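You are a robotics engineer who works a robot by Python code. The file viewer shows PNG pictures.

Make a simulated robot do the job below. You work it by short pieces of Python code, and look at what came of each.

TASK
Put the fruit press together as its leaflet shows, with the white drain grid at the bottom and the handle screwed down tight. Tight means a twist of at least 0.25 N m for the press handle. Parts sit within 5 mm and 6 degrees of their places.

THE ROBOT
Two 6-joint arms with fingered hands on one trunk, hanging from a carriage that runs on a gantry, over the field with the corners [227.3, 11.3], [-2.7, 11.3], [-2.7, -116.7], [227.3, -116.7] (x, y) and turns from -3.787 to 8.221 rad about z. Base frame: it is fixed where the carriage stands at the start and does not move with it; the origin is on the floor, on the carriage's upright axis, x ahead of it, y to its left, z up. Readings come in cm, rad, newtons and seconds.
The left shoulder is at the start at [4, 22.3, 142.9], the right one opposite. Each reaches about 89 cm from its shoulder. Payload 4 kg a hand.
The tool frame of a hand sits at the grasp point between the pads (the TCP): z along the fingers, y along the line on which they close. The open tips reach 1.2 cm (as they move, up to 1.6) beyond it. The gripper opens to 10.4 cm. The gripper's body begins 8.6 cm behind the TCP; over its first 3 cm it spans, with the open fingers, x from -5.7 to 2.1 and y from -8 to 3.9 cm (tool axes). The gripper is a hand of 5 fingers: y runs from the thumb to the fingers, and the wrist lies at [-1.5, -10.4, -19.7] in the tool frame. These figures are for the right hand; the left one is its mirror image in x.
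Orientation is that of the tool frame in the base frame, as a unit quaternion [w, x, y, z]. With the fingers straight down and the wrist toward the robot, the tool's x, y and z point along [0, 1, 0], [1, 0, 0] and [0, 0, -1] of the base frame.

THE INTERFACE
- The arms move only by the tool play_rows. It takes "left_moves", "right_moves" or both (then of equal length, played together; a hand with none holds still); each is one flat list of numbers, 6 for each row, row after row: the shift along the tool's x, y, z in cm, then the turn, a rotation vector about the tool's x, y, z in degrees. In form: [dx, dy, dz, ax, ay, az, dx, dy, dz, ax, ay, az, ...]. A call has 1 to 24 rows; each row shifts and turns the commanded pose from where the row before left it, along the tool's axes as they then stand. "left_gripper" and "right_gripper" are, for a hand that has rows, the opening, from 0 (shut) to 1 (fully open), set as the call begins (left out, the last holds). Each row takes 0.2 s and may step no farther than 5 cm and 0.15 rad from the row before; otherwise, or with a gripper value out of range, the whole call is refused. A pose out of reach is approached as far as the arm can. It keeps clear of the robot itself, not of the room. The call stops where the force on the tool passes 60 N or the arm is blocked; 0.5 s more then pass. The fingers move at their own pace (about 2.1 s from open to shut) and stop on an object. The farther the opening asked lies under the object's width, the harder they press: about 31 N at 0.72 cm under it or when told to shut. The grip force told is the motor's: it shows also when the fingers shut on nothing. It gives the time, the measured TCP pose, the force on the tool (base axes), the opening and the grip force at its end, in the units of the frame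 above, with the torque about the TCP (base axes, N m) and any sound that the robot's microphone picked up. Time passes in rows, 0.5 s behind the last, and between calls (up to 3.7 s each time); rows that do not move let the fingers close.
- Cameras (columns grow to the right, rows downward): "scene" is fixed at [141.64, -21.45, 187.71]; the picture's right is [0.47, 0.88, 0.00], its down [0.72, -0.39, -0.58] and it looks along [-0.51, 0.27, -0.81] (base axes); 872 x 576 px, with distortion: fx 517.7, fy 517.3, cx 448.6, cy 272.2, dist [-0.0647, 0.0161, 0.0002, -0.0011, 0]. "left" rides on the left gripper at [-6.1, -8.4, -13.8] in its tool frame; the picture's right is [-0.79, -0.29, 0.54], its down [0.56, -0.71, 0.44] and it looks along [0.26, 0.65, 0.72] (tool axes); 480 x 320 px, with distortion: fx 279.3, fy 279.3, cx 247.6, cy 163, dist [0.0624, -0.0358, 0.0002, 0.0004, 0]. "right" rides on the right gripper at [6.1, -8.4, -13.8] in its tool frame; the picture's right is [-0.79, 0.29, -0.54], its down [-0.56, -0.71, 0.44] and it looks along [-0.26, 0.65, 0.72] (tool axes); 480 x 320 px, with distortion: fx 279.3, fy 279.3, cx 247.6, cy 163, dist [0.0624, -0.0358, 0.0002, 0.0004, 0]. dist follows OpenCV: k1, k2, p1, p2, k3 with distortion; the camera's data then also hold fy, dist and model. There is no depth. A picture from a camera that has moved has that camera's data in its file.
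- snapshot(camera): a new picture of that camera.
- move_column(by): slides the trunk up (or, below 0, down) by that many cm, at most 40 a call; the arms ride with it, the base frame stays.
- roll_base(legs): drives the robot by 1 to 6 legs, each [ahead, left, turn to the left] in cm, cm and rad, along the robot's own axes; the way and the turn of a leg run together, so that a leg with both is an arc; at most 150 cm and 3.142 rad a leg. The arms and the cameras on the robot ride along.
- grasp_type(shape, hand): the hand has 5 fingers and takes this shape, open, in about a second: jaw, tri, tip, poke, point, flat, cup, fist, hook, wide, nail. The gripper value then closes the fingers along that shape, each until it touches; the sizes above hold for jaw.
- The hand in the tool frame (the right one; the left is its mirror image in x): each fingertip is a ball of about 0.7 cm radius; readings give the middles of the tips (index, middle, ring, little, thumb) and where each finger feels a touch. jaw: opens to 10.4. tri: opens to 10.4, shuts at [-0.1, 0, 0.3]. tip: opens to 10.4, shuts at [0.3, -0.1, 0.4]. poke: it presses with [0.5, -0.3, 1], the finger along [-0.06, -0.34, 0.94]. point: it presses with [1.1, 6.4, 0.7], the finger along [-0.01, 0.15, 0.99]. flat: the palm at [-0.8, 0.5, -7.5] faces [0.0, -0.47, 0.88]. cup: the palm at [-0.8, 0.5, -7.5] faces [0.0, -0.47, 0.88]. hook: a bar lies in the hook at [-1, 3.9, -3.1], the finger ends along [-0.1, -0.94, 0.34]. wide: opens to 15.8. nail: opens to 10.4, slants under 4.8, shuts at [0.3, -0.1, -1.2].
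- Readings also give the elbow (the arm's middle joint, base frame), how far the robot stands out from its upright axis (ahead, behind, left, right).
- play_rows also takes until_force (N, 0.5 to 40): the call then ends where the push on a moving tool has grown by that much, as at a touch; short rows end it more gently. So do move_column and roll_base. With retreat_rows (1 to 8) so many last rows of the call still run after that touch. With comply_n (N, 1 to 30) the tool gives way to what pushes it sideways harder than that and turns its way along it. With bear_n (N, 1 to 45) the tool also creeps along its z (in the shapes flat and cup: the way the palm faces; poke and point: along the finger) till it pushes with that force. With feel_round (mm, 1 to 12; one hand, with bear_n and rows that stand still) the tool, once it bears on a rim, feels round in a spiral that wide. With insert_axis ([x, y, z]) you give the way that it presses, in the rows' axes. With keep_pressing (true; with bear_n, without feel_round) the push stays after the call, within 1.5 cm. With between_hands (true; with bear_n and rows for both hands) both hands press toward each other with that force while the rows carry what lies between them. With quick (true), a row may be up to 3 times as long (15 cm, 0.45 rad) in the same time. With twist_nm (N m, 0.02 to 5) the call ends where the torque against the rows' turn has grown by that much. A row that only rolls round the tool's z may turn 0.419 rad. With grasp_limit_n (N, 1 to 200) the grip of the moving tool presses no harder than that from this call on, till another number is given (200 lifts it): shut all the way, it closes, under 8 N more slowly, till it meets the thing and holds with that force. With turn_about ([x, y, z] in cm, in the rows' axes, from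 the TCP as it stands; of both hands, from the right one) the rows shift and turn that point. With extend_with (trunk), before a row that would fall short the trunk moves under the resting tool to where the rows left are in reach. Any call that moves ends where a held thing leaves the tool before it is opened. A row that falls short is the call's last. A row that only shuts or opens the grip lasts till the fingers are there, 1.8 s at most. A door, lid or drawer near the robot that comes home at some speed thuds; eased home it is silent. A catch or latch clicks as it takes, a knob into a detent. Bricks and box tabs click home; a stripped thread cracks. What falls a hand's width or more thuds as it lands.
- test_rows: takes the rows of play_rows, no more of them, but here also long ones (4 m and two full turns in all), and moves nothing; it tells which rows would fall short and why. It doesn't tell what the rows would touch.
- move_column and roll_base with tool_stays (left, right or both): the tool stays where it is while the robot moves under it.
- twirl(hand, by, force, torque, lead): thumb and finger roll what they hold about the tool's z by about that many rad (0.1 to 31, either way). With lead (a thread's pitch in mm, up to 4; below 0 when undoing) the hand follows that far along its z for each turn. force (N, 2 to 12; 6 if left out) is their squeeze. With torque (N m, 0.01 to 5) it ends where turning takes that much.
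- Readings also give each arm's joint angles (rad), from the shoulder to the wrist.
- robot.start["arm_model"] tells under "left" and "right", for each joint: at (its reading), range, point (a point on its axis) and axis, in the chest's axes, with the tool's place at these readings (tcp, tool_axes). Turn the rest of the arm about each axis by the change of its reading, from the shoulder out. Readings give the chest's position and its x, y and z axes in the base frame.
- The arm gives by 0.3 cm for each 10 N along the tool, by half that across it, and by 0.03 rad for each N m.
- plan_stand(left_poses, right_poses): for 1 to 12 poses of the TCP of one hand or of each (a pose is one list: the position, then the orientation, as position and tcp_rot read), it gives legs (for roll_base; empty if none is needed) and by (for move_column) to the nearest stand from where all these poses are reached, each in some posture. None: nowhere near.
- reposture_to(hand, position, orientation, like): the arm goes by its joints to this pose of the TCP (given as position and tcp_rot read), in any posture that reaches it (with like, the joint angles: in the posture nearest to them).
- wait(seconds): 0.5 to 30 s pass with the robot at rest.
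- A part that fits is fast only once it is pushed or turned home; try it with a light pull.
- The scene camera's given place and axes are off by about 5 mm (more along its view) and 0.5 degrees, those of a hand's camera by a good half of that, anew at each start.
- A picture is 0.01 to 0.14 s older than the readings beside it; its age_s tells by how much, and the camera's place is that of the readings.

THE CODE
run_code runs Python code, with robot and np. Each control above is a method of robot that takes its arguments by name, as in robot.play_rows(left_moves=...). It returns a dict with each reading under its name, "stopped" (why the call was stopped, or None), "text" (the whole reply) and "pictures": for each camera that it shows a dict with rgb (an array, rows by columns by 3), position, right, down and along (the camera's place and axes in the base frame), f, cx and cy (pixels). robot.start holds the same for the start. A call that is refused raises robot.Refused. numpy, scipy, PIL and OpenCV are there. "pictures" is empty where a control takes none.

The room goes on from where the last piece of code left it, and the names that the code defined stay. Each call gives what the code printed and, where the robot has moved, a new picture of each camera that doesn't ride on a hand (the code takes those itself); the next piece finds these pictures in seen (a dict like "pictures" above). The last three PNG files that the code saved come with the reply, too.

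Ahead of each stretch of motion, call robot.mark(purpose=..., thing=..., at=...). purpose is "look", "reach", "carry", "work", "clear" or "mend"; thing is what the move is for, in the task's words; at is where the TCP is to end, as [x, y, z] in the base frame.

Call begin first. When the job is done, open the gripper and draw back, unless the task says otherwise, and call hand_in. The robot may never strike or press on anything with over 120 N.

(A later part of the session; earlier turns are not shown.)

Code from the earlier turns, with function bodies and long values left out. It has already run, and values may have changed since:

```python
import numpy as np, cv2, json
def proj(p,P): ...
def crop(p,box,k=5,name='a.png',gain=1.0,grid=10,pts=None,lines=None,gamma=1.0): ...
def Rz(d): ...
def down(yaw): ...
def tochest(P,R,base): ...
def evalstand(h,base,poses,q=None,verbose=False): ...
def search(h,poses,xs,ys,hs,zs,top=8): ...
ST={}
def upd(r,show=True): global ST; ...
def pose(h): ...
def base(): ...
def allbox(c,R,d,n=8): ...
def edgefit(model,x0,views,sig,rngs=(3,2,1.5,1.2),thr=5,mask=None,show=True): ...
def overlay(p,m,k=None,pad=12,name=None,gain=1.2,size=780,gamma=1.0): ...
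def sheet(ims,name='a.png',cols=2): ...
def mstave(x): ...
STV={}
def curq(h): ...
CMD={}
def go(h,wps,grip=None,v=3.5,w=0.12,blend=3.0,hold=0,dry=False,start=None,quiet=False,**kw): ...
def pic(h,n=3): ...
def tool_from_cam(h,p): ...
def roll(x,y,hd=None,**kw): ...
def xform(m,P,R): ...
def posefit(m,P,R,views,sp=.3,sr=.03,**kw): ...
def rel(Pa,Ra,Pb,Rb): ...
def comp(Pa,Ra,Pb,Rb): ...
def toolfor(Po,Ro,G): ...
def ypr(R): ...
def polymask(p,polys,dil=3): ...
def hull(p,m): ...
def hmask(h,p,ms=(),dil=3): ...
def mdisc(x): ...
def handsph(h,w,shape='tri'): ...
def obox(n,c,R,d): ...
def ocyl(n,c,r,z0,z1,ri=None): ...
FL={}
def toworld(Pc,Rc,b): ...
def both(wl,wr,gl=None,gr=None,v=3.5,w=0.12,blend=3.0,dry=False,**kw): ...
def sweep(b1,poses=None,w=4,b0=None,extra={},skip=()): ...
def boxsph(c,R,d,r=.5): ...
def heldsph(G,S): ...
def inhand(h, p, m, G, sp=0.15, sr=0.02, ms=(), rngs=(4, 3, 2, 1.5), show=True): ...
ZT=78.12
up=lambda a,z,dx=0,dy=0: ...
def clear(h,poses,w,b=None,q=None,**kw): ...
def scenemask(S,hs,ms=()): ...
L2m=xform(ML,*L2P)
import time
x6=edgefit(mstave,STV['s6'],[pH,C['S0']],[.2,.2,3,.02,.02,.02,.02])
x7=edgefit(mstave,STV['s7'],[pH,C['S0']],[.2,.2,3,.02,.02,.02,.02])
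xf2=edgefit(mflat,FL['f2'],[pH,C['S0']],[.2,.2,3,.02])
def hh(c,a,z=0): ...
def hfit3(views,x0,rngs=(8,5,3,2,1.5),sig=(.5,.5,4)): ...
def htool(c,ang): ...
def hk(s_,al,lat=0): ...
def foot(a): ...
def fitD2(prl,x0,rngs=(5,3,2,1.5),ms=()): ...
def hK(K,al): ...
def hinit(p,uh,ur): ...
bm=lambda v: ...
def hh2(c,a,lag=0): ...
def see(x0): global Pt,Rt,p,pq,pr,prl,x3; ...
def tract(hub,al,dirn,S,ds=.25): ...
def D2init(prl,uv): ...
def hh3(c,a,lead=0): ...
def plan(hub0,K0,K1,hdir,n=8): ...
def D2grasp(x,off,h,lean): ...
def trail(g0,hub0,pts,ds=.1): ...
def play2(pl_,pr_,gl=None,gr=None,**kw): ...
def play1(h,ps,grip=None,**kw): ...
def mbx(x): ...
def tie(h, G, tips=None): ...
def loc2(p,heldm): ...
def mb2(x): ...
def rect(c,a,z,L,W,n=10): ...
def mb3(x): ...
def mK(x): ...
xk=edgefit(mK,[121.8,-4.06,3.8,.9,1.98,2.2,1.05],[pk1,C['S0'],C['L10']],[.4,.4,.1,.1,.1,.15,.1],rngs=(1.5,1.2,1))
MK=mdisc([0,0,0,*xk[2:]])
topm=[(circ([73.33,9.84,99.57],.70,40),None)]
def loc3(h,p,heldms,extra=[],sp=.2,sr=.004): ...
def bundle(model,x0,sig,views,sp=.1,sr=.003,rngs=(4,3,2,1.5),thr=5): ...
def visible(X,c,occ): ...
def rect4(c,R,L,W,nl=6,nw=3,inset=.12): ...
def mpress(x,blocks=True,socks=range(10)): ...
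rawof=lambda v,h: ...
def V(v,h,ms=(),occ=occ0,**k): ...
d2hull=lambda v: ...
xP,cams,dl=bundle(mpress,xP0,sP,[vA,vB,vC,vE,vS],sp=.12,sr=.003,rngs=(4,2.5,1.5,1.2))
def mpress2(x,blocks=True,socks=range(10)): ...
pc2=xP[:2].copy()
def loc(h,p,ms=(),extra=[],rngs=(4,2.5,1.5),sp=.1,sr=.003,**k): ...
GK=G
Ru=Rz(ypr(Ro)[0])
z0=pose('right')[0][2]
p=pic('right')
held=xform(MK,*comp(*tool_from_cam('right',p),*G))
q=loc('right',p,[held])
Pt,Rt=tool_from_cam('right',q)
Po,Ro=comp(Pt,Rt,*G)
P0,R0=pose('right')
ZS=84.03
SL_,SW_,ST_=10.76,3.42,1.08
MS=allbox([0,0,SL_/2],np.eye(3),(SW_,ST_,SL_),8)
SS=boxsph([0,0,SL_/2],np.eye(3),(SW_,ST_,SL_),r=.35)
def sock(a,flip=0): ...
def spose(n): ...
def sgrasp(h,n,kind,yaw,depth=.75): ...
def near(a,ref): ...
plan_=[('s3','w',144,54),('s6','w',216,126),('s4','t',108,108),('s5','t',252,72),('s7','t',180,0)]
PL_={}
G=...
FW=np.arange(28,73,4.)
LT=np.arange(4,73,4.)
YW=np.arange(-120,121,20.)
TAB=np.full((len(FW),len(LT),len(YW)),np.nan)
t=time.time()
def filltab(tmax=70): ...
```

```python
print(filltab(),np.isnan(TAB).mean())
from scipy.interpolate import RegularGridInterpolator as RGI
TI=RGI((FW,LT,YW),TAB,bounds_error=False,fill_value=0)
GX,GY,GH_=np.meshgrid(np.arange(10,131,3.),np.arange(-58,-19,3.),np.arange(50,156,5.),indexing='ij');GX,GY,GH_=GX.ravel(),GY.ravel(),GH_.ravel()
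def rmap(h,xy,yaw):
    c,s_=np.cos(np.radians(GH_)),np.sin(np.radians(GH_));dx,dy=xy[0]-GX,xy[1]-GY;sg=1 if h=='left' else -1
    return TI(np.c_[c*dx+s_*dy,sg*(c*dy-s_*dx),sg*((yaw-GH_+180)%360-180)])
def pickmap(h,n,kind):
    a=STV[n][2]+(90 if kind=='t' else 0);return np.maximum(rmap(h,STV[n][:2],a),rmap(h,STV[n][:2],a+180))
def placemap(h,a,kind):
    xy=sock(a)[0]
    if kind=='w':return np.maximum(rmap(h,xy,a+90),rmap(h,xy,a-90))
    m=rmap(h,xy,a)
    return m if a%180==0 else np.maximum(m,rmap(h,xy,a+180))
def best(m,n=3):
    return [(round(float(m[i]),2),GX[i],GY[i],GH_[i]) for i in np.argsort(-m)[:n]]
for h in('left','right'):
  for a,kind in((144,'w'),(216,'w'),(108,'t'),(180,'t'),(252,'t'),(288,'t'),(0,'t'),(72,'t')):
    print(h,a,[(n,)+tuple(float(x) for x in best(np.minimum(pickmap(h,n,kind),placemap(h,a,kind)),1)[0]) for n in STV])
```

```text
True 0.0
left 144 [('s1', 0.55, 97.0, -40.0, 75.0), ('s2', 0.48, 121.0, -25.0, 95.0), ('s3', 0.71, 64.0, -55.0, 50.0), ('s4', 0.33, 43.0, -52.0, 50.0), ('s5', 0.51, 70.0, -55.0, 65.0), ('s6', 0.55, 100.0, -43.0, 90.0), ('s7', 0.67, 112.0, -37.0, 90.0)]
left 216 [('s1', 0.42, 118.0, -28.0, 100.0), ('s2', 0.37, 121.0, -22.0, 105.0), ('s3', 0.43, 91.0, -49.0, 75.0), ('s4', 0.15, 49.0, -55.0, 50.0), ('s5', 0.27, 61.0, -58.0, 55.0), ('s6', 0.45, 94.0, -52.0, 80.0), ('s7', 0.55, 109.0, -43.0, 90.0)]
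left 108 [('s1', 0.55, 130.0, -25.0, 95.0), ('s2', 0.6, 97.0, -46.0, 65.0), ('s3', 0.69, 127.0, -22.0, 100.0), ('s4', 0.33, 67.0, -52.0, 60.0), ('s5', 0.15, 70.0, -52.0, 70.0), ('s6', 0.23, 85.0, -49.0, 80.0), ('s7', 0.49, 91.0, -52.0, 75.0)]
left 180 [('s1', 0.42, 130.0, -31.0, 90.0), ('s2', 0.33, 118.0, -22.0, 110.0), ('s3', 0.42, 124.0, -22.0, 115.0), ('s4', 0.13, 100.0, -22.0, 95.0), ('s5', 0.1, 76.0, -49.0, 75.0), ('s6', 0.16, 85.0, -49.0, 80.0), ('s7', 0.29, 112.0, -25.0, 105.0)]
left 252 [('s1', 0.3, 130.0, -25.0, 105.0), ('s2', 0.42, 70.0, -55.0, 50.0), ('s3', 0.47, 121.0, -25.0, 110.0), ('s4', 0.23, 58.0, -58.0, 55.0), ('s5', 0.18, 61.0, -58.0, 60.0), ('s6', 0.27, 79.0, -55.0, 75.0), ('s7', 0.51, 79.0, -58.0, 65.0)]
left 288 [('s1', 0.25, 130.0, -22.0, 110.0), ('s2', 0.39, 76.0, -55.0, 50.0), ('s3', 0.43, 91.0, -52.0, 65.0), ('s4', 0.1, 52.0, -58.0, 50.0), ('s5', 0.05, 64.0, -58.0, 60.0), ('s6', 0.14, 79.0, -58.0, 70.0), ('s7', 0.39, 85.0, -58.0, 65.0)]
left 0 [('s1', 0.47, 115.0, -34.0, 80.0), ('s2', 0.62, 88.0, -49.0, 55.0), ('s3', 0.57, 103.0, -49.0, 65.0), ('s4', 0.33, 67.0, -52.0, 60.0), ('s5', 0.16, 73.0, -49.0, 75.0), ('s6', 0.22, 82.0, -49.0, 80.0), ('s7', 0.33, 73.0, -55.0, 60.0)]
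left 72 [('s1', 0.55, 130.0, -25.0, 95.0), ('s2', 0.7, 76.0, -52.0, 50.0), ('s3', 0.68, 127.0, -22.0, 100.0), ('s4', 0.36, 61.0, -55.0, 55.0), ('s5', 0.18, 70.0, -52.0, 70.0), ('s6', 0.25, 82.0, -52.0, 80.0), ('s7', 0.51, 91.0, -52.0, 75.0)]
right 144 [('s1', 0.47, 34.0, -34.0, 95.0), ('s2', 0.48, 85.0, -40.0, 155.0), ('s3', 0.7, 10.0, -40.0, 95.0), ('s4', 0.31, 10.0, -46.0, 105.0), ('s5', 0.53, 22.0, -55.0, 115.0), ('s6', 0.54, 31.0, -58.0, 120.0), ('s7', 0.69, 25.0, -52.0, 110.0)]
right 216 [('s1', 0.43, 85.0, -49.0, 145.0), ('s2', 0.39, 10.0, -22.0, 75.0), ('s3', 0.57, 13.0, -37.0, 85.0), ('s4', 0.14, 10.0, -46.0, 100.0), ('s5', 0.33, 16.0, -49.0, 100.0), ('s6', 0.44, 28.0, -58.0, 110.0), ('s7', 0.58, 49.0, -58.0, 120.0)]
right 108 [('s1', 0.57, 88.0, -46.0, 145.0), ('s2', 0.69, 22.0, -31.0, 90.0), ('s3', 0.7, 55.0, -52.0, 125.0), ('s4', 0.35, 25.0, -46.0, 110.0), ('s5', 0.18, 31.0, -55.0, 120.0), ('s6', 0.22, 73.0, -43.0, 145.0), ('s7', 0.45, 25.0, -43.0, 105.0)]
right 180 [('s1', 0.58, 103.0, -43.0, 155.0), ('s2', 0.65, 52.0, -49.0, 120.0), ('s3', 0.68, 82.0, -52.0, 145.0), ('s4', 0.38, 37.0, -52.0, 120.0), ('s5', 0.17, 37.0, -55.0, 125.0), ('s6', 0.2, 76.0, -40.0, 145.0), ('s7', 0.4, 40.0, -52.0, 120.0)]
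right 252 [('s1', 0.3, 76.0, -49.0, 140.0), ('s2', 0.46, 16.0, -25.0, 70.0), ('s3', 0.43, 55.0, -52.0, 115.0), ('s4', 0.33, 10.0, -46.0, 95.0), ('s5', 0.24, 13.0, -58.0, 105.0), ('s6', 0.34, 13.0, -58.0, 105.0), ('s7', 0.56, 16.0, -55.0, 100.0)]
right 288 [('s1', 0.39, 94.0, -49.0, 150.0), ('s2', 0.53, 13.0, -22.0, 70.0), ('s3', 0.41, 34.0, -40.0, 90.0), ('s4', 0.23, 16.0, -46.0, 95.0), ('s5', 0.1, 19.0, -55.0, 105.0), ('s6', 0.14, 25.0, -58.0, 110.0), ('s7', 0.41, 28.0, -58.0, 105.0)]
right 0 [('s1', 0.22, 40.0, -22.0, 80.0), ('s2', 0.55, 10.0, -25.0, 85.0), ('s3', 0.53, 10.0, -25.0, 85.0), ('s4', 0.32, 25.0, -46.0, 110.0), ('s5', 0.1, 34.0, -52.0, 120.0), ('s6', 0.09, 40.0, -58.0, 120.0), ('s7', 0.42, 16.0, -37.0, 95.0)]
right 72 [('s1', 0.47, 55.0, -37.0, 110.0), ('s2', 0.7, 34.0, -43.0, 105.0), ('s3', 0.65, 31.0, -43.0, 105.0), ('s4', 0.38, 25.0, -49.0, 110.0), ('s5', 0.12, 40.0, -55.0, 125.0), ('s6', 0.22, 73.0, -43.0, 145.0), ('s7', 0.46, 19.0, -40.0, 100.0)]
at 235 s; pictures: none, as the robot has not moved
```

```python
m=np.minimum.reduce([pickmap('left','s5','w'),placemap('left',144,'w'),pickmap('left','s6','w'),placemap('left',216,'w'),pickmap('left','s4','t'),placemap('left',108,'t'),pickmap('left','s7','t'),placemap('left',252,'t')])
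print(best(m,6))
m2=np.minimum.reduce([pickmap('left','s6','w'),placemap('left',144,'w'),pickmap('left','s5','w'),pickmap('left','s4','t'),placemap('left',108,'t')]);print(best(m2,3))
for i in np.argsort(-m)[:4]:
    B=(GX[i],GY[i],GH_[i],143);o=[]
    for n,kind,a in(('s5','w',144),('s6','w',216),('s4','t',108),('s7','t',252)):
        y0=STV[n][2]+(90 if kind=='t' else 0)
        o.append((n,[(round(yw%360),round(float(evalstand('left',B,[up(sgrasp('left',n,kind,yw),z) for z in(10,0)])[0]),2)) for yw in(y0,y0+180)]))
        y1=a+(90 if kind=='w' else 0)
        o.append((a,[(round(yw%360),round(float(evalstand('left',B,[(sock(a)[0]+[0,0,z],down(yw)) for z in(16,10.3)])[0]),2)) for yw in(y1,y1+180)]))
    print(B,o)
```

```text
[(0.2, np.float64(61.0), np.float64(-55.0), np.float64(55.0)), (0.18, np.float64(64.0), np.float64(-55.0), np.float64(60.0)), (0.15, np.float64(67.0), np.float64(-52.0), np.float64(60.0)), (0.15, np.float64(73.0), np.float64(-49.0), np.float64(65.0)), (0.14, np.float64(67.0), np.float64(-55.0), np.float64(65.0)), (0.13, np.float64(58.0), np.float64(-55.0), np.float64(55.0))]
[(0.21, np.float64(64.0), np.float64(-52.0), np.float64(60.0)), (0.2, np.float64(67.0), np.float64(-52.0), np.float64(65.0)), (0.2, np.float64(61.0), np.float64(-55.0), np.float64(55.0))]
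(np.float64(61.0), np.float64(-55.0), np.float64(55.0), 143) [('s5', [(332, -1.0), (152, 0.44)]), (144, [(234, -1.0), (54, 0.58)]), ('s6', [(315, 0.3), (135, 0.33)]), (216, [(306, -1.0), (126, 0.22)]), ('s4', [(120, 0.65), (300, -1.0)]), (108, [(108, 0.37), (288, -1.0)]), ('s7', [(60, 0.66), (240, -1.0)]), (252, [(252, -1.0), (72, 0.23)])]
(np.float64(64.0), np.float64(-55.0), np.float64(60.0), 143) [('s5', [(332, -1.0), (152, 0.61)]), (144, [(234, -1.0), (54, 0.54)]), ('s6', [(315, 0.16), (135, 0.49)]), (216, [(306, -1.0), (126, 0.18)]), ('s4', [(120, 0.55), (300, -1.0)]), (108, [(108, 0.32), (288, -1.0)]), ('s7', [(60, 0.72), (240, -1.0)]), (252, [(252, -1.0), (72, 0.19)])]
(np.float64(67.0), np.float64(-52.0), np.float64(60.0), 143) [('s5', [(332, -1.0), (152, 0.42)]), (144, [(234, -1.0), (54, 0.58)]), ('s6', [(315, 0.25), (135, -1.0)]), (216, [(306, -1.0), (126, 0.18)]), ('s4', [(120, 0.65), (300, -1.0)]), (108, [(108, 0.33), (288, -1.0)]), ('s7', [(60, 0.62), (240, -1.0)]), (252, [(252, -1.0), (72, 0.2)])]
(np.float64(73.0), np.float64(-49.0), np.float64(65.0), 143) [('s5', [(332, -1.0), (152, 0.43)]), (144, [(234, -1.0), (54, 0.6)]), ('s6', [(315, 0.18), (135, -1.0)]), (216, [(306, -1.0), (126, 0.16)]), ('s4', [(120, 0.6), (300, -1.0)]), (108, [(108, 0.31), (288, -1.0)]), ('s7', [(60, 0.6), (240, -1.0)]), (252, [(252, -1.0), (72, 0.2)])]
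at 235 s; pictures: none, as the robot has not moved
```

```python
BA=(64,-54,57,143.);b0=base()
P0,R0=CMD['right'];pr_=toworld(np.array([50,-40,-34.]),down(0),b0);print(pr_[0])
gN=(np.array([65.3,9.4,94.0]),down(90))
Lw=toworld(*tochest(*up(gN,9.5,-1.5,0),BA),b0);print(Lw[0],pose('left')[0])
ps=both([Lw],[(P0+[0,0,5.5],R0),pr_],dry=True,blend=1.5);print(clear('right',ps['right'],5.2))
r=both([Lw],[(P0+[0,0,5.5],R0),pr_],blend=1.5)
robot.mark(purpose='reach',thing='back dark block (to centre it)',at=list(gN[0]))
r=upd(robot.grasp_type(shape='tip',hand='left'),False);print(ST['left_width'],ST['left_fingertips']);CMD.clear()
sweep(BA,w=10)
```

```text
[ 75.733  14.323 108.98 ]
[ 22.499 -38.168 103.48 ] [ 19.61 -45.61 107.02]
left 7 True (np.float64(0.47), np.float64(0.31), array([ 0.245,  0.067,  1.783, -0.272, -1.474,  0.527]))
right 7 True (np.float64(0.49), np.float64(0.28), array([ 0.129,  0.593,  2.028,  0.512, -1.445,  0.251]))
[(1.12, 'boss', 'middle', 0), (1.62, 'spindle', 'middle', 0), (1.95, 'disc', 'index', 0), (2.94, 'D2', 'middle', 0)]
left t 237.2 P [ 22.45 -38.16 103.61] yaw 170.0 z-axis [ 0.  0. -1.] F [0.7, -0.7, 1.2] T [-0.02, 0.0, -0.01] w 3.41 g 0.1 stopped: None
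    left joints allow a turn about the tool's z of: [2.269, -1.396]
    right joints allow a turn about the tool's z of: [1.571, -1.571]
right t 237.2 P [ 75.5   14.5  109.09] yaw 137.0 z-axis [ 0.003 -0.001 -1.   ] F [-0.1, 0.4, -1.1] T [0.0, 0.02, -0.01] w 5.2 g 0.0 stopped: None
    left joints allow a turn about the tool's z of: [2.269, -1.396]
    right joints allow a turn about the tool's z of: [1.571, -1.571]
9.77 [[-1.11, 5.54, 0.38], [0.98, -0.32, -4.48], [2.68, -0.74, -5.57], [4.17, -0.83, -6.26], [-0.06, -5.87, 0.25]]
sweep left [(8.32, 'D2', 'index', 0), (8.85, 'spindle', 'index', 0), (8.94, 'disc', 'index', 0)]
sweep right [(9.96, 'spindle', 'thumb', 0), (11.88, 'boss', 'thumb', 0), (12.72, 'disc', 'thumb', 0)]
at 238 s; pictures: scene
```

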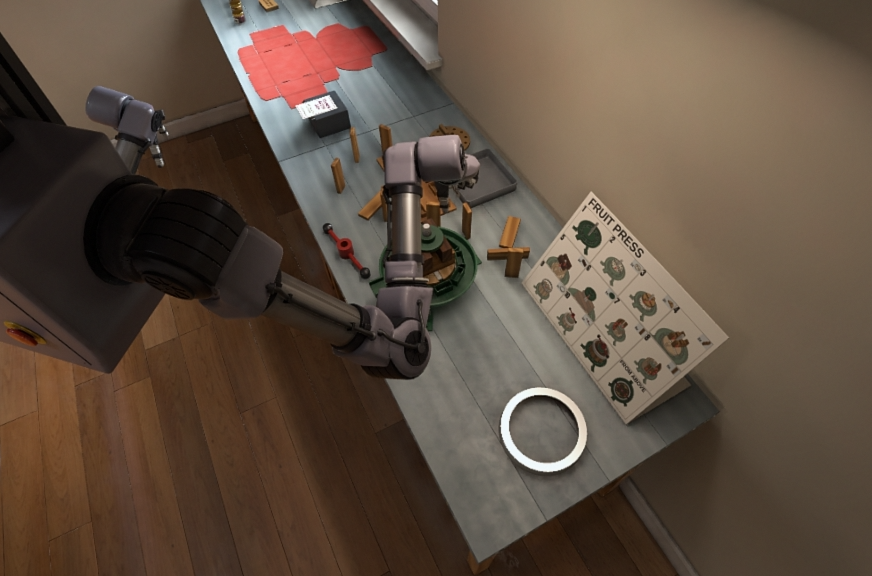

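```python
r=roll(*BA[:3])
p=pic('left');s=pic('scene',6)
hd_=xform(MK,np.r_[pc2,94.8],np.eye(3))
OCC=['spindle','L1','L2','D1','D2','plates','disc','boss']
def fitblocks(views):
    f=lambda x:mpress2(np.r_[xP[:13],x[:8],xP[21:]])+mdisc([x[8],x[9],x[10],*xk[2:]])
    x,c,d=bundle(f,np.r_[xP[13:21],pc2,94.8],[.3,.2,1,.1,.3,.2,1,.1,.1,.1,.3],views,sp=.1,sr=.003,rngs=(4,2.5,1.5));print(x.round(2),d.round(3));return x,c,f(x)
xB,cs,mm=fitblocks([V(p,'left',occ=OCC),V(s,'scene',occ=OCC,sp=.15,sr=.001)])
sheet([overlay(c_,mm,size=900,gamma=.7) for c_ in cs])
```

```text
base [ 63.99 -53.79  57.09 142.88] None []
n [249, 380] med 0.223
[73.22  7.47  1.33 94.79 73.04 12.61  0.08 94.79 73.43  9.83 95.01] [[ 0.107  0.025  0.03   0.001  0.    -0.002]
 [-0.042  0.053  0.022  0.     0.     0.   ]]
at 242 s; pictures: scene, a.png
```

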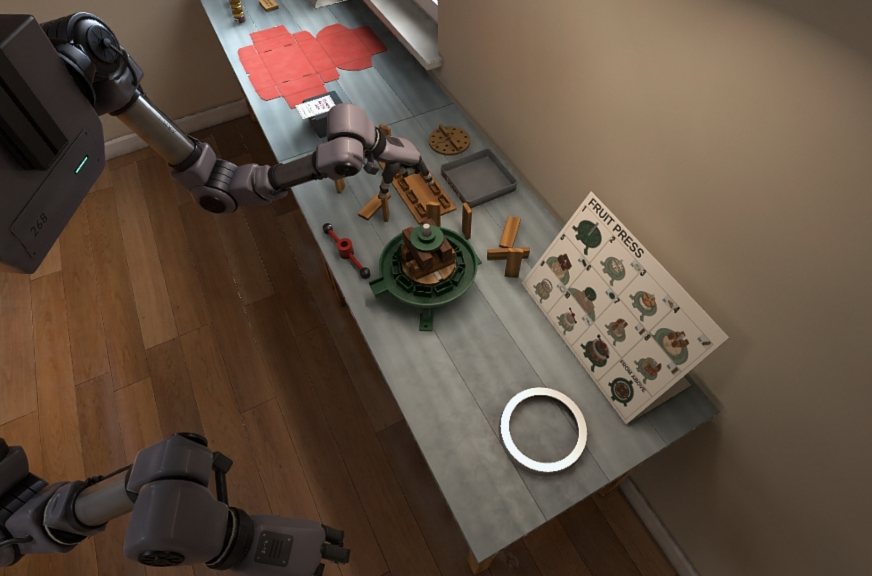

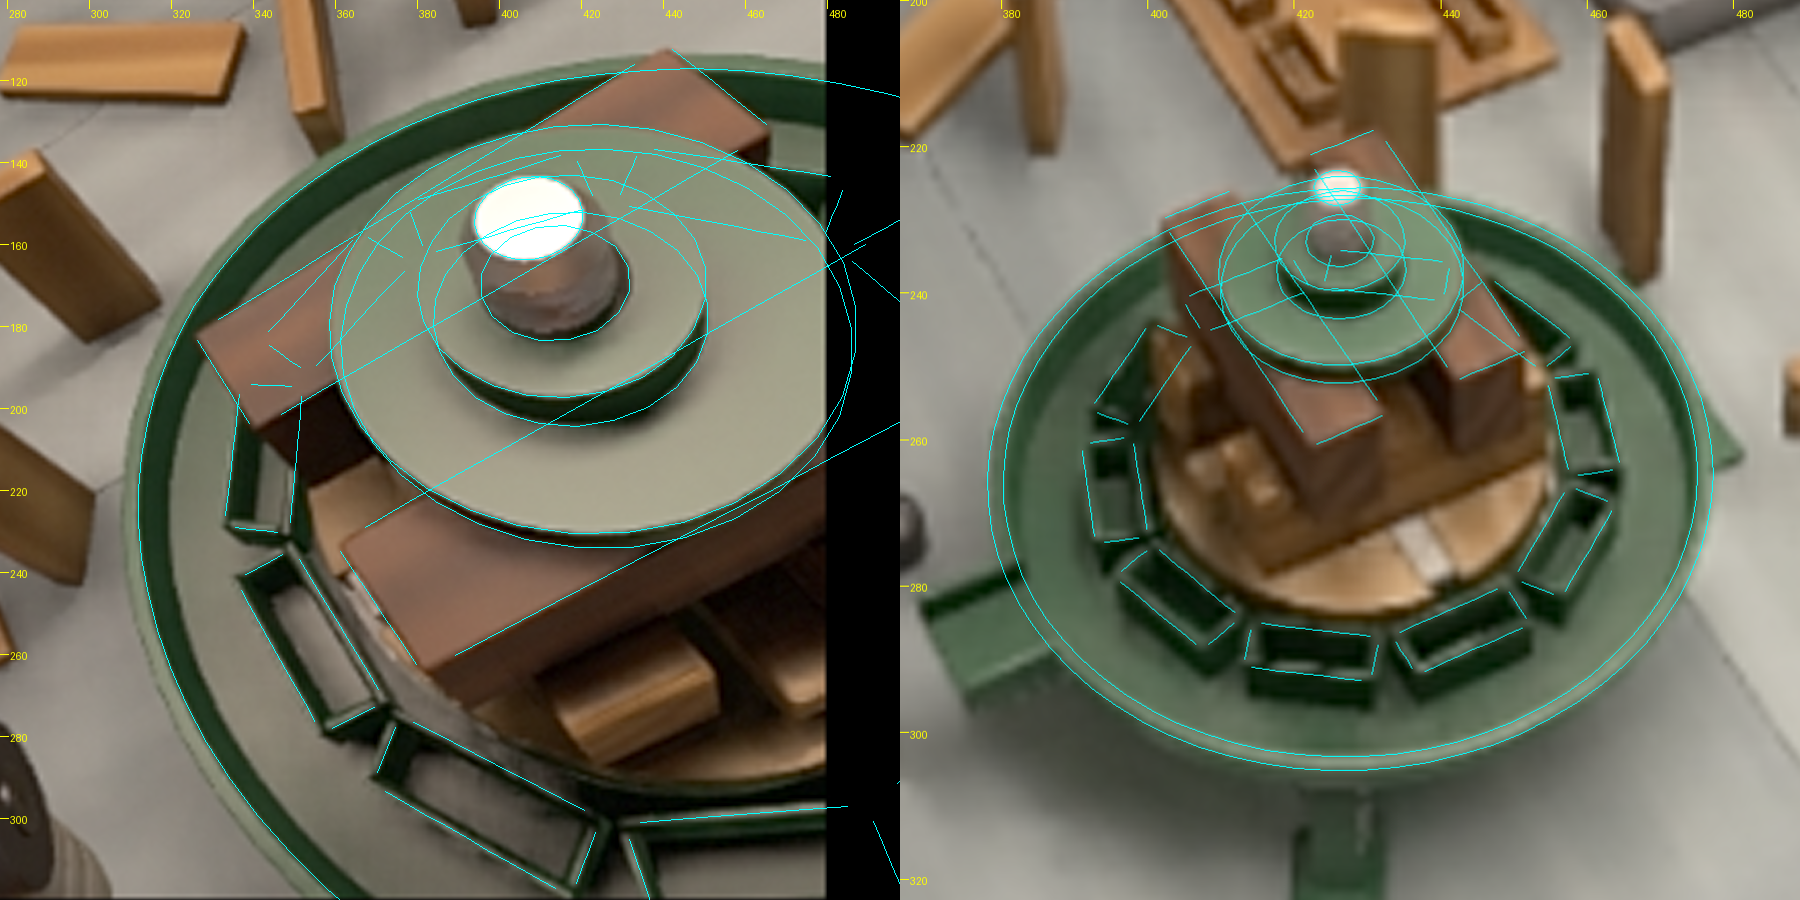

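```python
xP[13:21]=(xP[13:21]+xB[:8])/2
Pt,Rt=tool_from_cam('left',cs[0]);CMD['left']=(Pt,Rt)
gN=(np.array([65.85,9.65,94.45]),down(90))
wp=[up(gN,3,-.5,0),gN];ps=go('left',wp,dry=True,v=2.5,blend=1);print(clear('left',ps,4.7,shape='tip'),clear('left',[up(gN,0,.9,0)],4.7,shape='tip'))
r=go('left',wp,v=2.5,blend=1,grip=.47,hold=1)
p=pic('left');q=loc('left',p);Pt,Rt=tool_from_cam('left',q);tip=Pt+Rt@np.array(ST['left_fingertips'][0]);print(Pt,tip,ST['left_fingertips'])
crop(q,(160,100,400,320),k=4,name='a.png',gamma=.7,pts=np.array([tip]),lines=[l for l,_ in mpress2(xP)[-8:]])
```

```text
rows 6 ok True (np.float64(0.41), np.float64(0.45), array([ 0.209,  0.009,  1.53 , -0.35 , -1.197,  0.613]))
[(0.23, 'D2', 'index', 5), (1.45, 'D1', 'thumb', 5), (2.76, 'disc', 'index', 5), (3.4, 'L1', 'index', 5)] [(-0.63, 'D2', 'index', 0), (0.56, 'D1', 'thumb', 0), (1.96, 'disc', 'index', 0), (2.85, 'L1', 'index', 0)]
left t 243.9 P [65.82  9.69 94.39] yaw 90.1 z-axis [ 0.    -0.002 -1.   ] F [-0.1, 0.3, 0.2] T [0.01, 0.03, 0.01] w 4.85 g 0.1 stopped: None
    left joints allow a turn about the tool's z of: [2.618, -2.094]
n [112] med 0.254
cam shift [-0.1   -0.01   0.137 -0.003 -0.    -0.   ]
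[65.942  9.602 94.518] [66.676 12.521 94.054] [[-0.74, 2.92, 0.45], [0.99, -0.4, -4.69], [2.55, -0.75, -5.55], [4.18, -0.97, -6.13], [-0.05, -3.39, 0.27]]
at 244 s; pictures: scene, a.png
```

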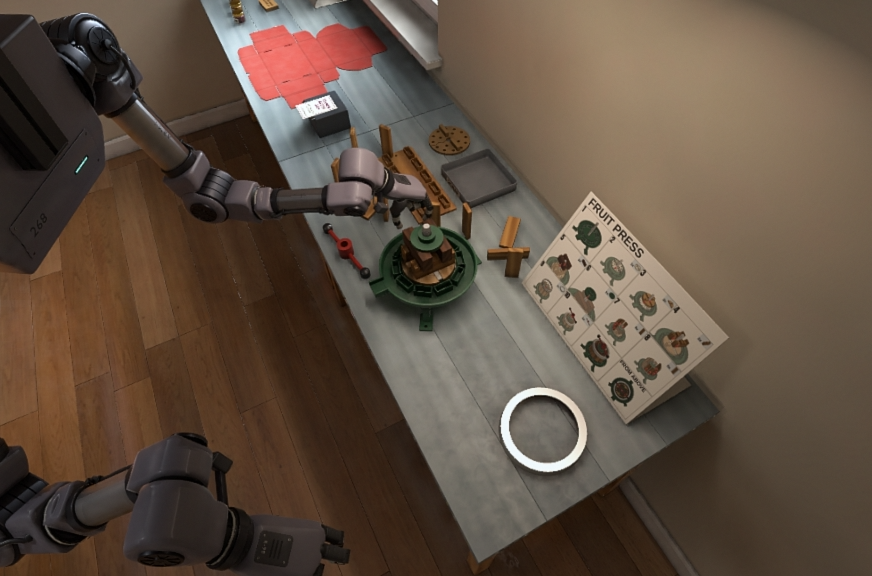

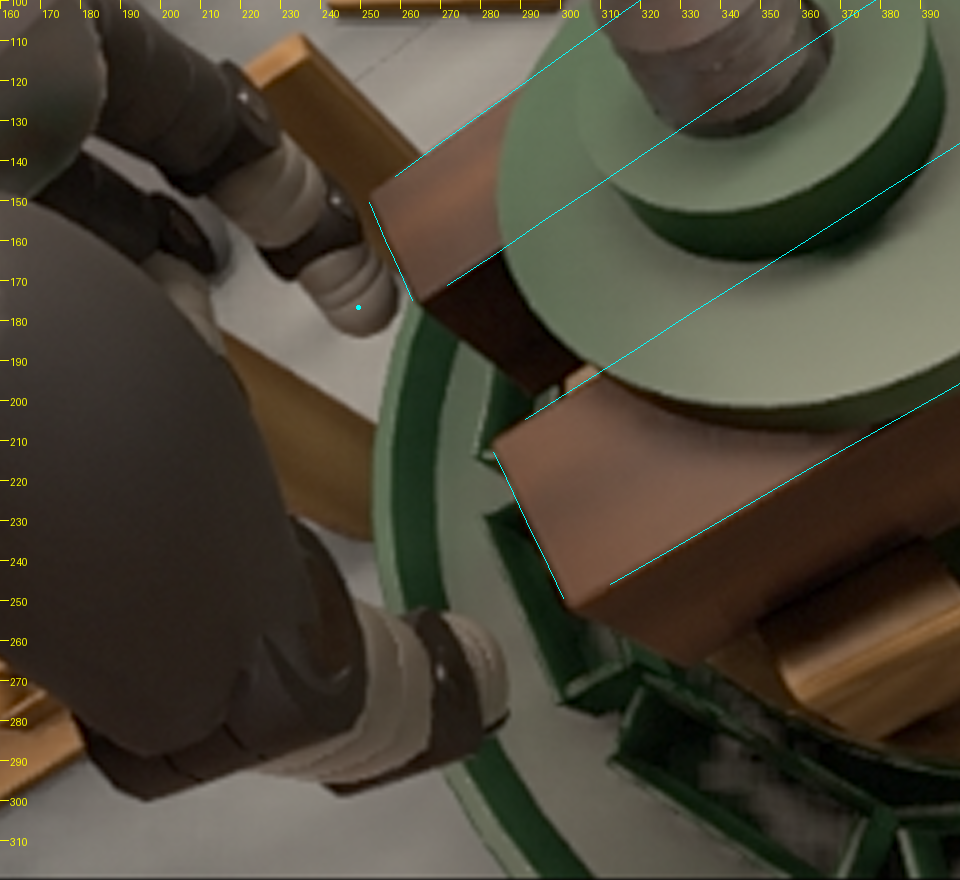

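```python
robot.mark(purpose='work',thing='back dark block (centre it)',at=[66.7,9.65,94.45])
P0,R0=CMD['left']
r=go('left',[(P0+[.85,0,0],R0)],v=.3,until_force=7)
p=pic('left');s=pic('scene',6)
Pt,Rt=tool_from_cam('left',p)
xP_=xP.copy();xP[17]+=.3
xB,cs,mm=fitblocks([V(p,'left',occ=OCC),V(scenemask(s,[('left',Pt,Rt,4.8)],()),'scene',occ=OCC,sp=.15,sr=.001)])
sheet([crop(cs[0],(160,100,400,320),k=3.75,name=None,gamma=.7,lines=[l for l,_ in mm[-13:]]),overlay(cs[1],mm[-13:]+L2m,size=900,gamma=.7)])
```

```text
left t 245.0 P [66.73  9.64 94.53] yaw 90.2 z-axis [ 0.    -0.002 -1.   ] F [-1.6, 1.4, 0.1] T [-0.02, 0.0, 0.05] w 4.89 g 0.1 stopped: None
    left_touch: [[-1.46, 3.26, -0.07], -, -, -, -]
    left joints allow a turn about the tool's z of: [2.618, -1.92]
n [178, 371] med 0.218
[73.22  7.48  1.1  94.73 73.38 12.67 -0.01 94.75 73.46  9.88 94.97] [[-0.069 -0.061 -0.004 -0.001  0.001  0.004]
 [-0.034  0.068  0.015  0.     0.    -0.   ]]
at 245 s; pictures: scene, a.png
```

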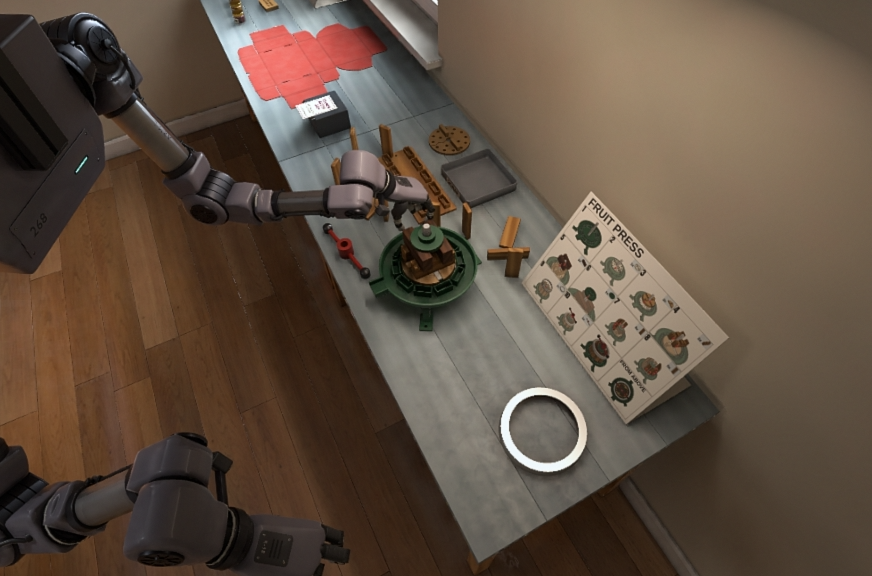

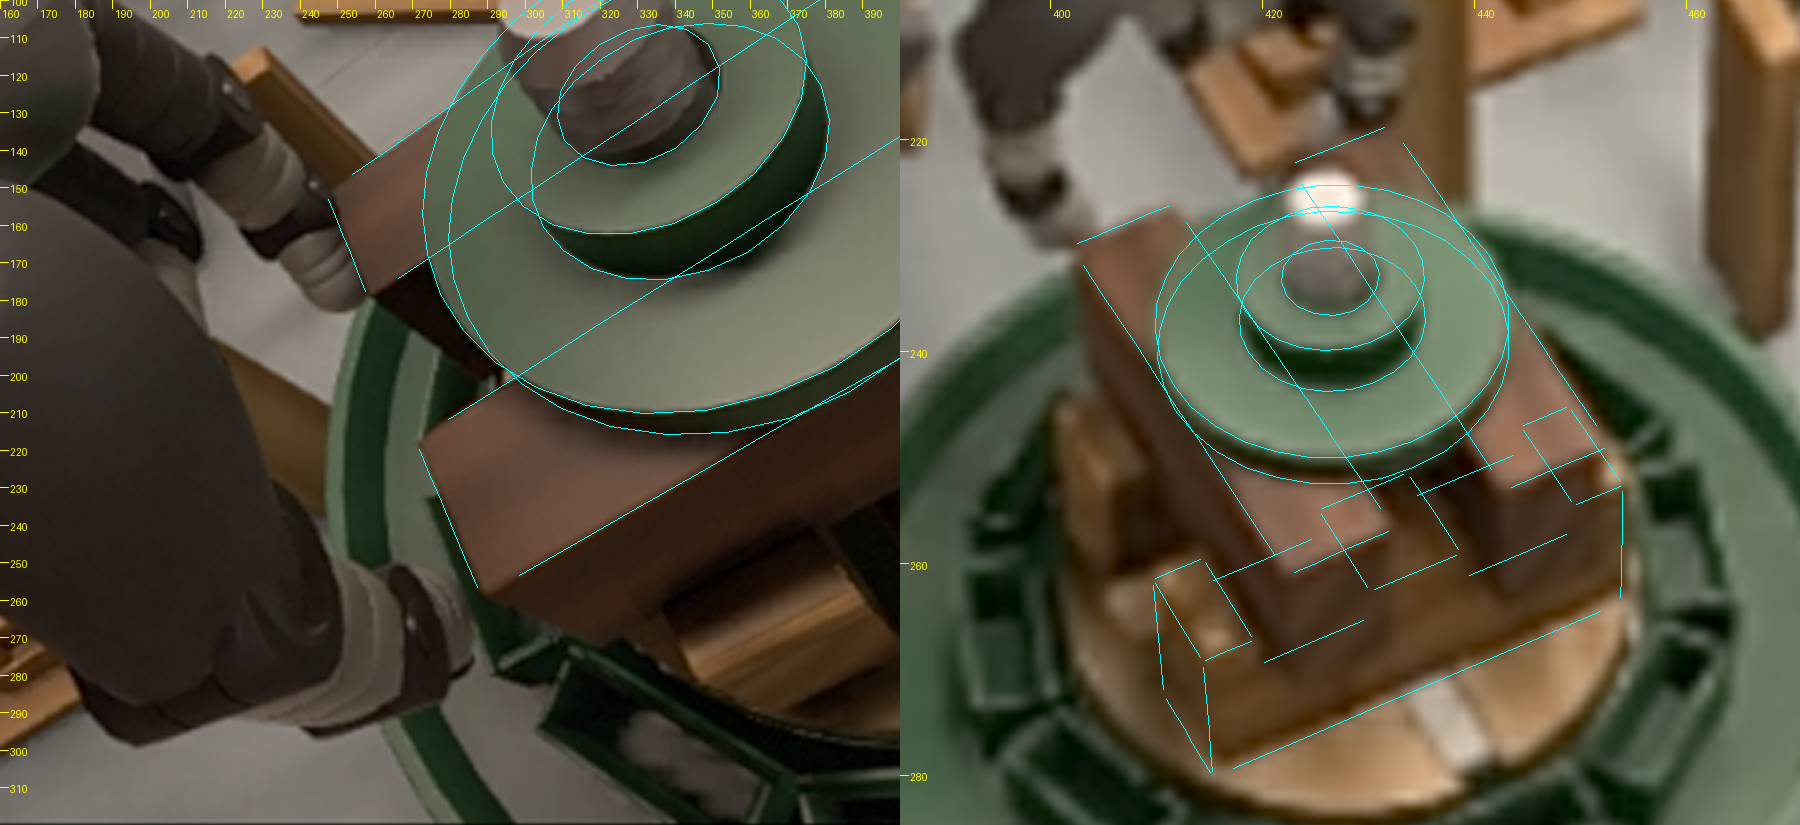

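```python
xP[13:21]=[73.22,7.46,1.1,94.77,73.38,12.64,0,94.77]
for n_,i in(('D1',13),('D2',17)):obox(n_,(xP[i],xP[i+1],xP[i+3]-2.16),Rz(xP[i+2]),(10.34,2.54,4.32))
def sgrasp(h,n,kind,yaw,depth=None):
    P,R=spose(n);sg=1 if h=='right' else -1
    if kind=='t':Rt=down(yaw);off=[.15*sg,.12,0];depth=.4 if depth is None else depth
    else:Rt=down(yaw-7.5*sg);off=[-.34*sg,.18,0];depth=.7 if depth is None else depth
    return P+[0,0,SL_-depth]+Rt@off,Rt
def refit(h,n,extra=()):
    global p,s
    p=pic(h);v=dict(p,mask=hmask(h,p));x=STV[n].copy();x[3:]=[spose(n)[0][2],SW_,ST_,SL_]
    x1=edgefit(mstave,x,[v],[.4,.4,3,.01,.01,.01,.01],rngs=(8,4,2,1.5));STV[n]=x1
    overlay(p,mstave(x1),name='a.png',gamma=.7,size=700,pad=40);return x1
g=sgrasp('left','s5','w',STV['s5'][2]+180);P0,R0=CMD['left']
wp=[(P0+[-2,0,.5],R0),(P0+[-8,0,4],R0),up(g,9,3,0),up(g,4)]
ps=go('left',wp,dry=True,v=4,blend=2);print(clear('left',ps[1:],5.4,shape='tip',b=base(),q=curq('left')),evalstand('left',base(),[up(g,4),g,up(g,14)])[0])
robot.mark(purpose='reach',thing='stave 1',at=list(np.round(g[0],1)))
r=go('left',wp,v=4,blend=2,grip=.54)
print(refit('left','s5'),ST['left_fingertips'])
```

```text
rows 16 ok True (np.float64(0.43), np.float64(0.25), array([-0.147,  0.824,  1.337,  0.199, -1.349,  1.78 ]))
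[(2.86, 's5', 'index', 14), (4.76, 'D2', 'index', 0), (5.55, 'D1', 'thumb', 0), (6.38, 'disc', 'index', 0)] 0.15166002277224838
left t 248.7 P [21.64 10.55 92.24] yaw 159.2 z-axis [ 0.001 -0.002 -1.   ] F [-1.0, 0.7, 0.6] T [-0.01, 0.0, 0.0] w 5.7 g 0.0 stopped: None
    left joints allow a turn about the tool's z of: [1.222, -1.047]
n [49] med 0.2439183633015051 x [ 22.015  10.997 -25.116  78.123   3.422   1.088  10.769]
[ 22.015  10.997 -25.116  78.123   3.422   1.088  10.769] [[-0.94, 3.35, 0.4], [0.99, -0.4, -4.69], [2.55, -0.75, -5.55], [4.18, -0.97, -6.13], [-0.02, -3.61, 0.24]]
at 249 s; pictures: scene, a.png
```

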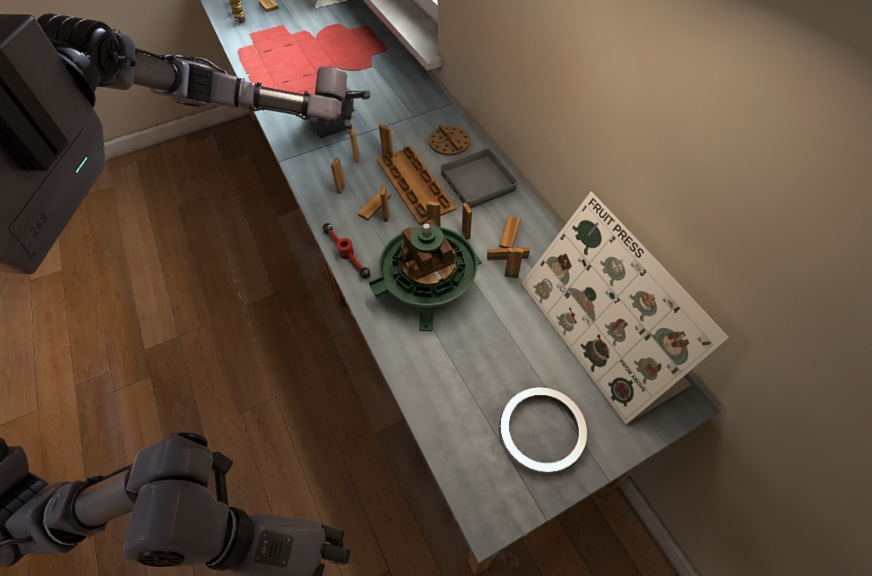

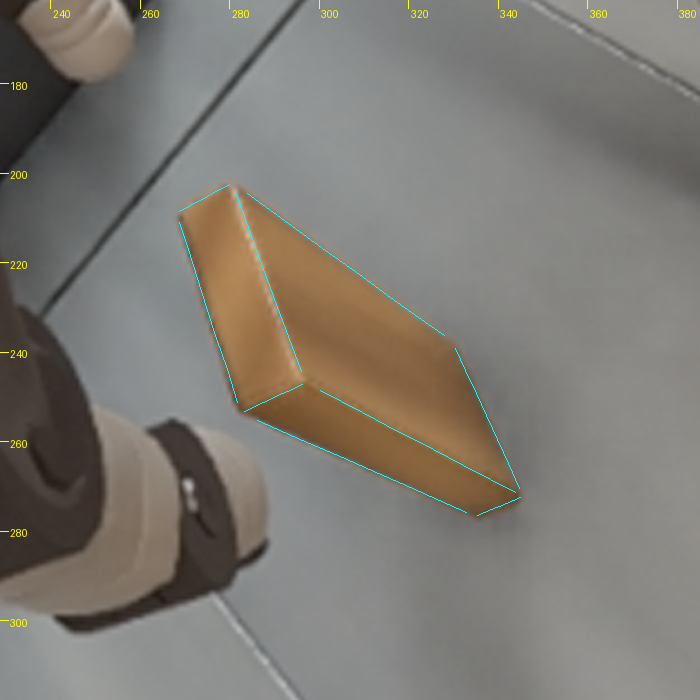

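```python
def infingers(h,n):
    Pt,Rt=tool_from_cam(h,p);P,R=spose(n);t_=np.array(ST[h+'_fingertips'],float)@Rt.T+Pt
    return ((t_-P)@R).round(2)[[0,1,4]].tolist()
Pt,Rt=tool_from_cam('left',p);CMD['left']=(Pt,Rt)
g=sgrasp('left','s5','w',STV['s5'][2]+180)
r=go('left',[up(g,2),g],v=1.5,blend=.5,grip=.47)
print(refit('left','s5'));print(infingers('left','s5'),ST['left_fingertips'])
```

```text
left t 249.9 P [21.5  10.65 88.15] yaw 162.0 z-axis [-0.003  0.    -1.   ] F [-0.1, 0.5, -1.1] T [0.0, 0.03, 0.0] w 4.81 g 0.0 stopped: None
    left joints allow a turn about the tool's z of: [1.222, -0.873]
n [26] med 0.11515356460820136 x [ 21.976  11.005 -25.056  78.12    3.421   1.077  10.76 ]
[ 21.976  11.005 -25.056  78.12    3.421   1.077  10.76 ]
[[-3.21, 0.05, 9.51], [0.39, -1.29, 14.65], [3.02, 0.04, 9.65]] [[-0.79, 2.98, 0.47], [0.99, -0.4, -4.69], [2.67, -0.83, -5.51], [4.24, -1.03, -6.2], [0.0, -3.19, 0.3]]
at 250 s; pictures: scene, a.png
```

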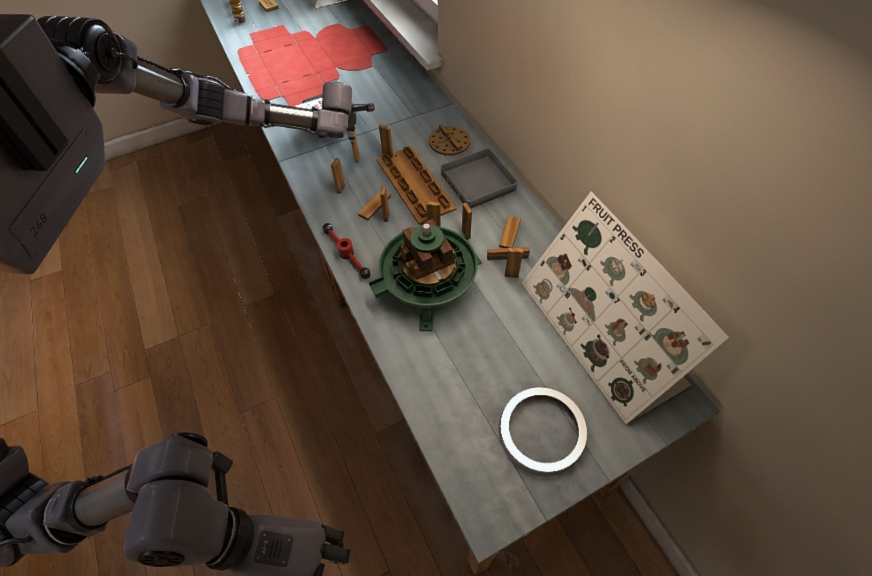

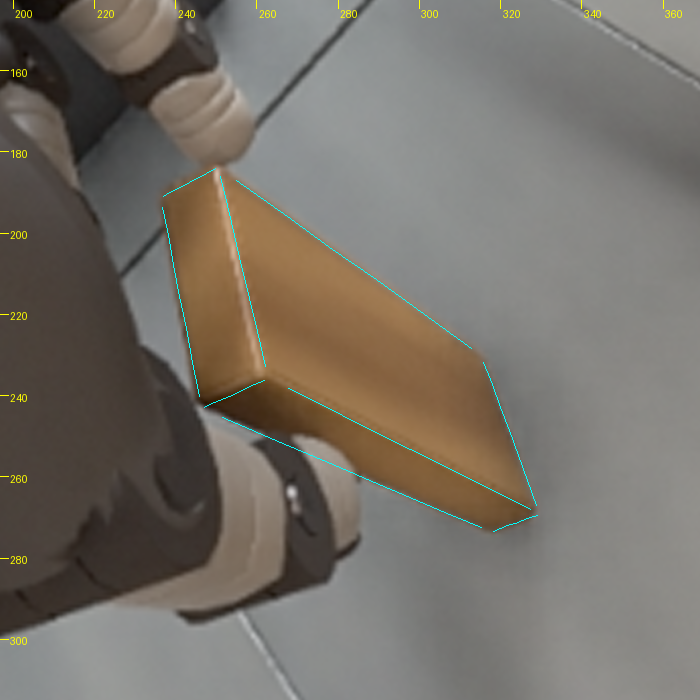

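```python
r=go('left',[],grip=0,hold=4,grasp_limit_n=15)
p=pic('left');Pt,Rt=tool_from_cam('left',p)
GS=inhand('left',p,MS,rel(Pt,Rt,*spose('s5')),sp=.15,sr=.03,rngs=(6,3,2,1.5));Po,Ro=comp(Pt,Rt,*GS);print(Po,ypr(Ro))
overlay(p,xform(MS,Po,Ro),name='a.png',gamma=.7,size=700,pad=40)
def splace(h,a,G,yw):
    return min((sock(a,f) for f in(0,1)),key=lambda k:abs((ypr(toolfor(*k,G)[1])[0]-90-yw+180)%360-180))
So=splace('left',144,GS,54);pl=toolfor(*So,GS);print(pl[0])
g=CMD['left']
wp=[up(g,2.5),(np.array([27,14,102.]),Rz(-35)@g[1]),(np.array([55,13,103.]),Rz(20)@pl[1]),up(pl,7,-1.5,.6),up(pl,3.2)]
ps=go('left',wp,dry=True,v=4,blend=1.5);print(clear('left',ps[1:],3.4,shape='tip',skip=['s5'],extra=heldsph(GS,SS),top=6))
```

```text
left t 251.9 P [21.51 10.65 88.14] yaw 162.0 z-axis [-0.004  0.002 -1.   ] F [-0.6, -1.1, 0.0] T [-0.03, 0.05, -0.02] w 3.06 g 15.0 stopped: None
    left_mean force: [0.01, -0.17, 0.02]
    left_touch: [[-0.61, 1.76, 0.33], -, -, -, [0.02, -1.73, 0.31]]
    right_mean force: [-0.04, 0.04, 0.15]
    left joints allow a turn about the tool's z of: [1.222, -0.873]
n [33] med 0.11583889518827223 x [-0.106  0.099  0.016 -0.031 -0.006 -0.045]
[21.93  10.782 78.134] [-27.64   -1.072  -1.45 ]
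[66.666 14.724 93.958]
rows 18 ok True (np.float64(0.58), np.float64(0.12), array([ 0.318,  0.183,  1.498,  0.134, -1.153,  0.117]))
[(0.82, 'D2', 'held', 16), (1.12, 'plates', 'held', 16), (1.25, 'L1', 'held', 16), (1.28, 'sockets', 'held', 16), (2.83, 'bowl2', 'held', 16), (3.03, 'bowl', 'held', 16)]
at 252 s; pictures: scene, a.png
```

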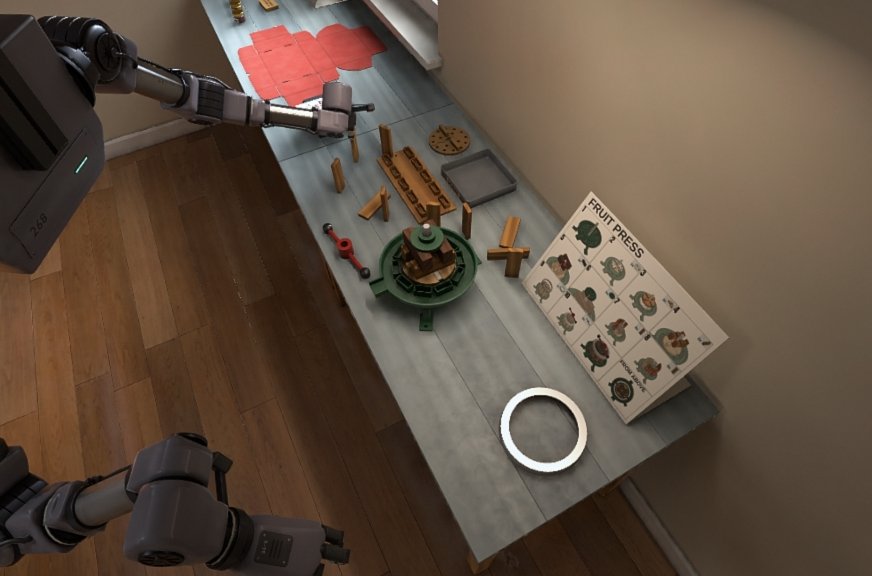

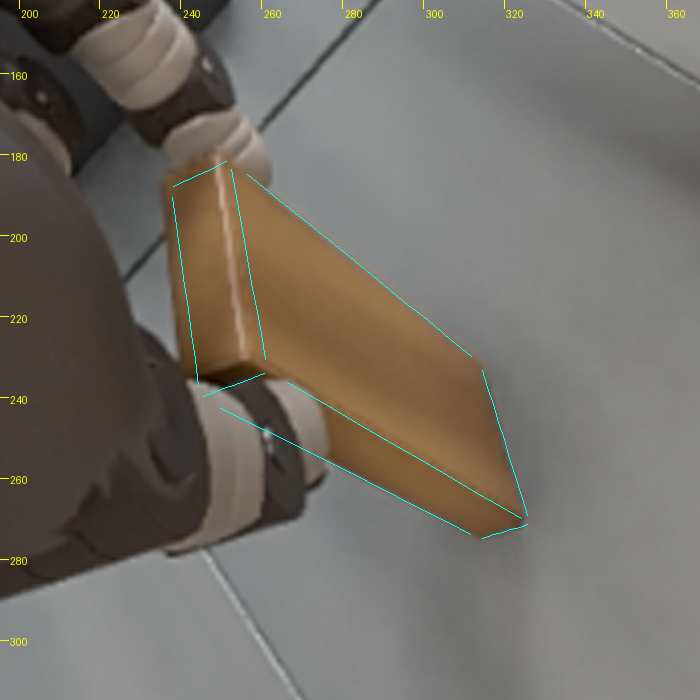

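```python
def fmask(h,p,shape,parts=('thumb','palm'),dil=2):
    Pt,Rt=tool_from_cam(h,p);tt=np.array(ST[h+'_fingertips'],float);w=max(-tt[4][1]-.75,0)*2
    S,N=handsph(h,w,shape);S=S[np.isin(N,parts)];X=S[:,:3]@Rt.T+Pt;u=proj(p,X);D=(X-p['position'])@p['along']
    M=np.zeros(p['rgb'].shape[:2],np.uint8)
    for uu,r_,d_ in zip(u,S[:,3],D):
        if d_>1 and abs(uu).max()<3000:cv2.circle(M,(int(round(uu[0])),int(round(uu[1]))),int(r_*p['f']/d_*1.03+dil),1,-1)
    return M>0
def inh(h,p,m,G,shape,sp=.15,sr=.03,rngs=(6,4,2.5,1.5),ms=(),show=True):
    Pt,Rt=tool_from_cam(h,p);mk=fmask(h,p,shape)
    if len(ms):mk=mk|polymask(p,[hull(p,m_) for m_ in ms],1)
    P,R=posefit(xform(m,*G),Pt,Rt,[dict(p,mask=mk)],sp,sr,rngs=rngs,show=show)
    return rel(Pt,Rt,*comp(P,R,*G))
G0=(GS[0]+[.0,0,0],GS[1]);c_=np.array([0,0,10.])
G0=rel(Pt,Rt,*spose('s5'));G0=(G0[0]+[.25,.15,0],G0[1])
GS=inh('left',p,MS,G0,'tip');GS=inh('left',p,MS,GS,'tip',rngs=(2.5,1.5));Po,Ro=comp(Pt,Rt,*GS);print(Po,ypr(Ro))
pm=dict(p,rgb=p['rgb']*np.where(fmask('left',p,'tip'),.6,1)[...,None])
overlay(pm,xform(MS,Po,Ro),name='a.png',gamma=.7,size=800,pad=30)
```

```text
n [64] med 0.1370266779362362 x [-0.051  0.256  0.231 -0.026 -0.031 -0.047]
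n [64] med 0.12491420691875821 x [ 0.004  0.004  0.008 -0.     0.    -0.   ]
[22.013 10.805 78.368] [-27.763  -2.241  -0.543]
at 252 s; pictures: a.png
```

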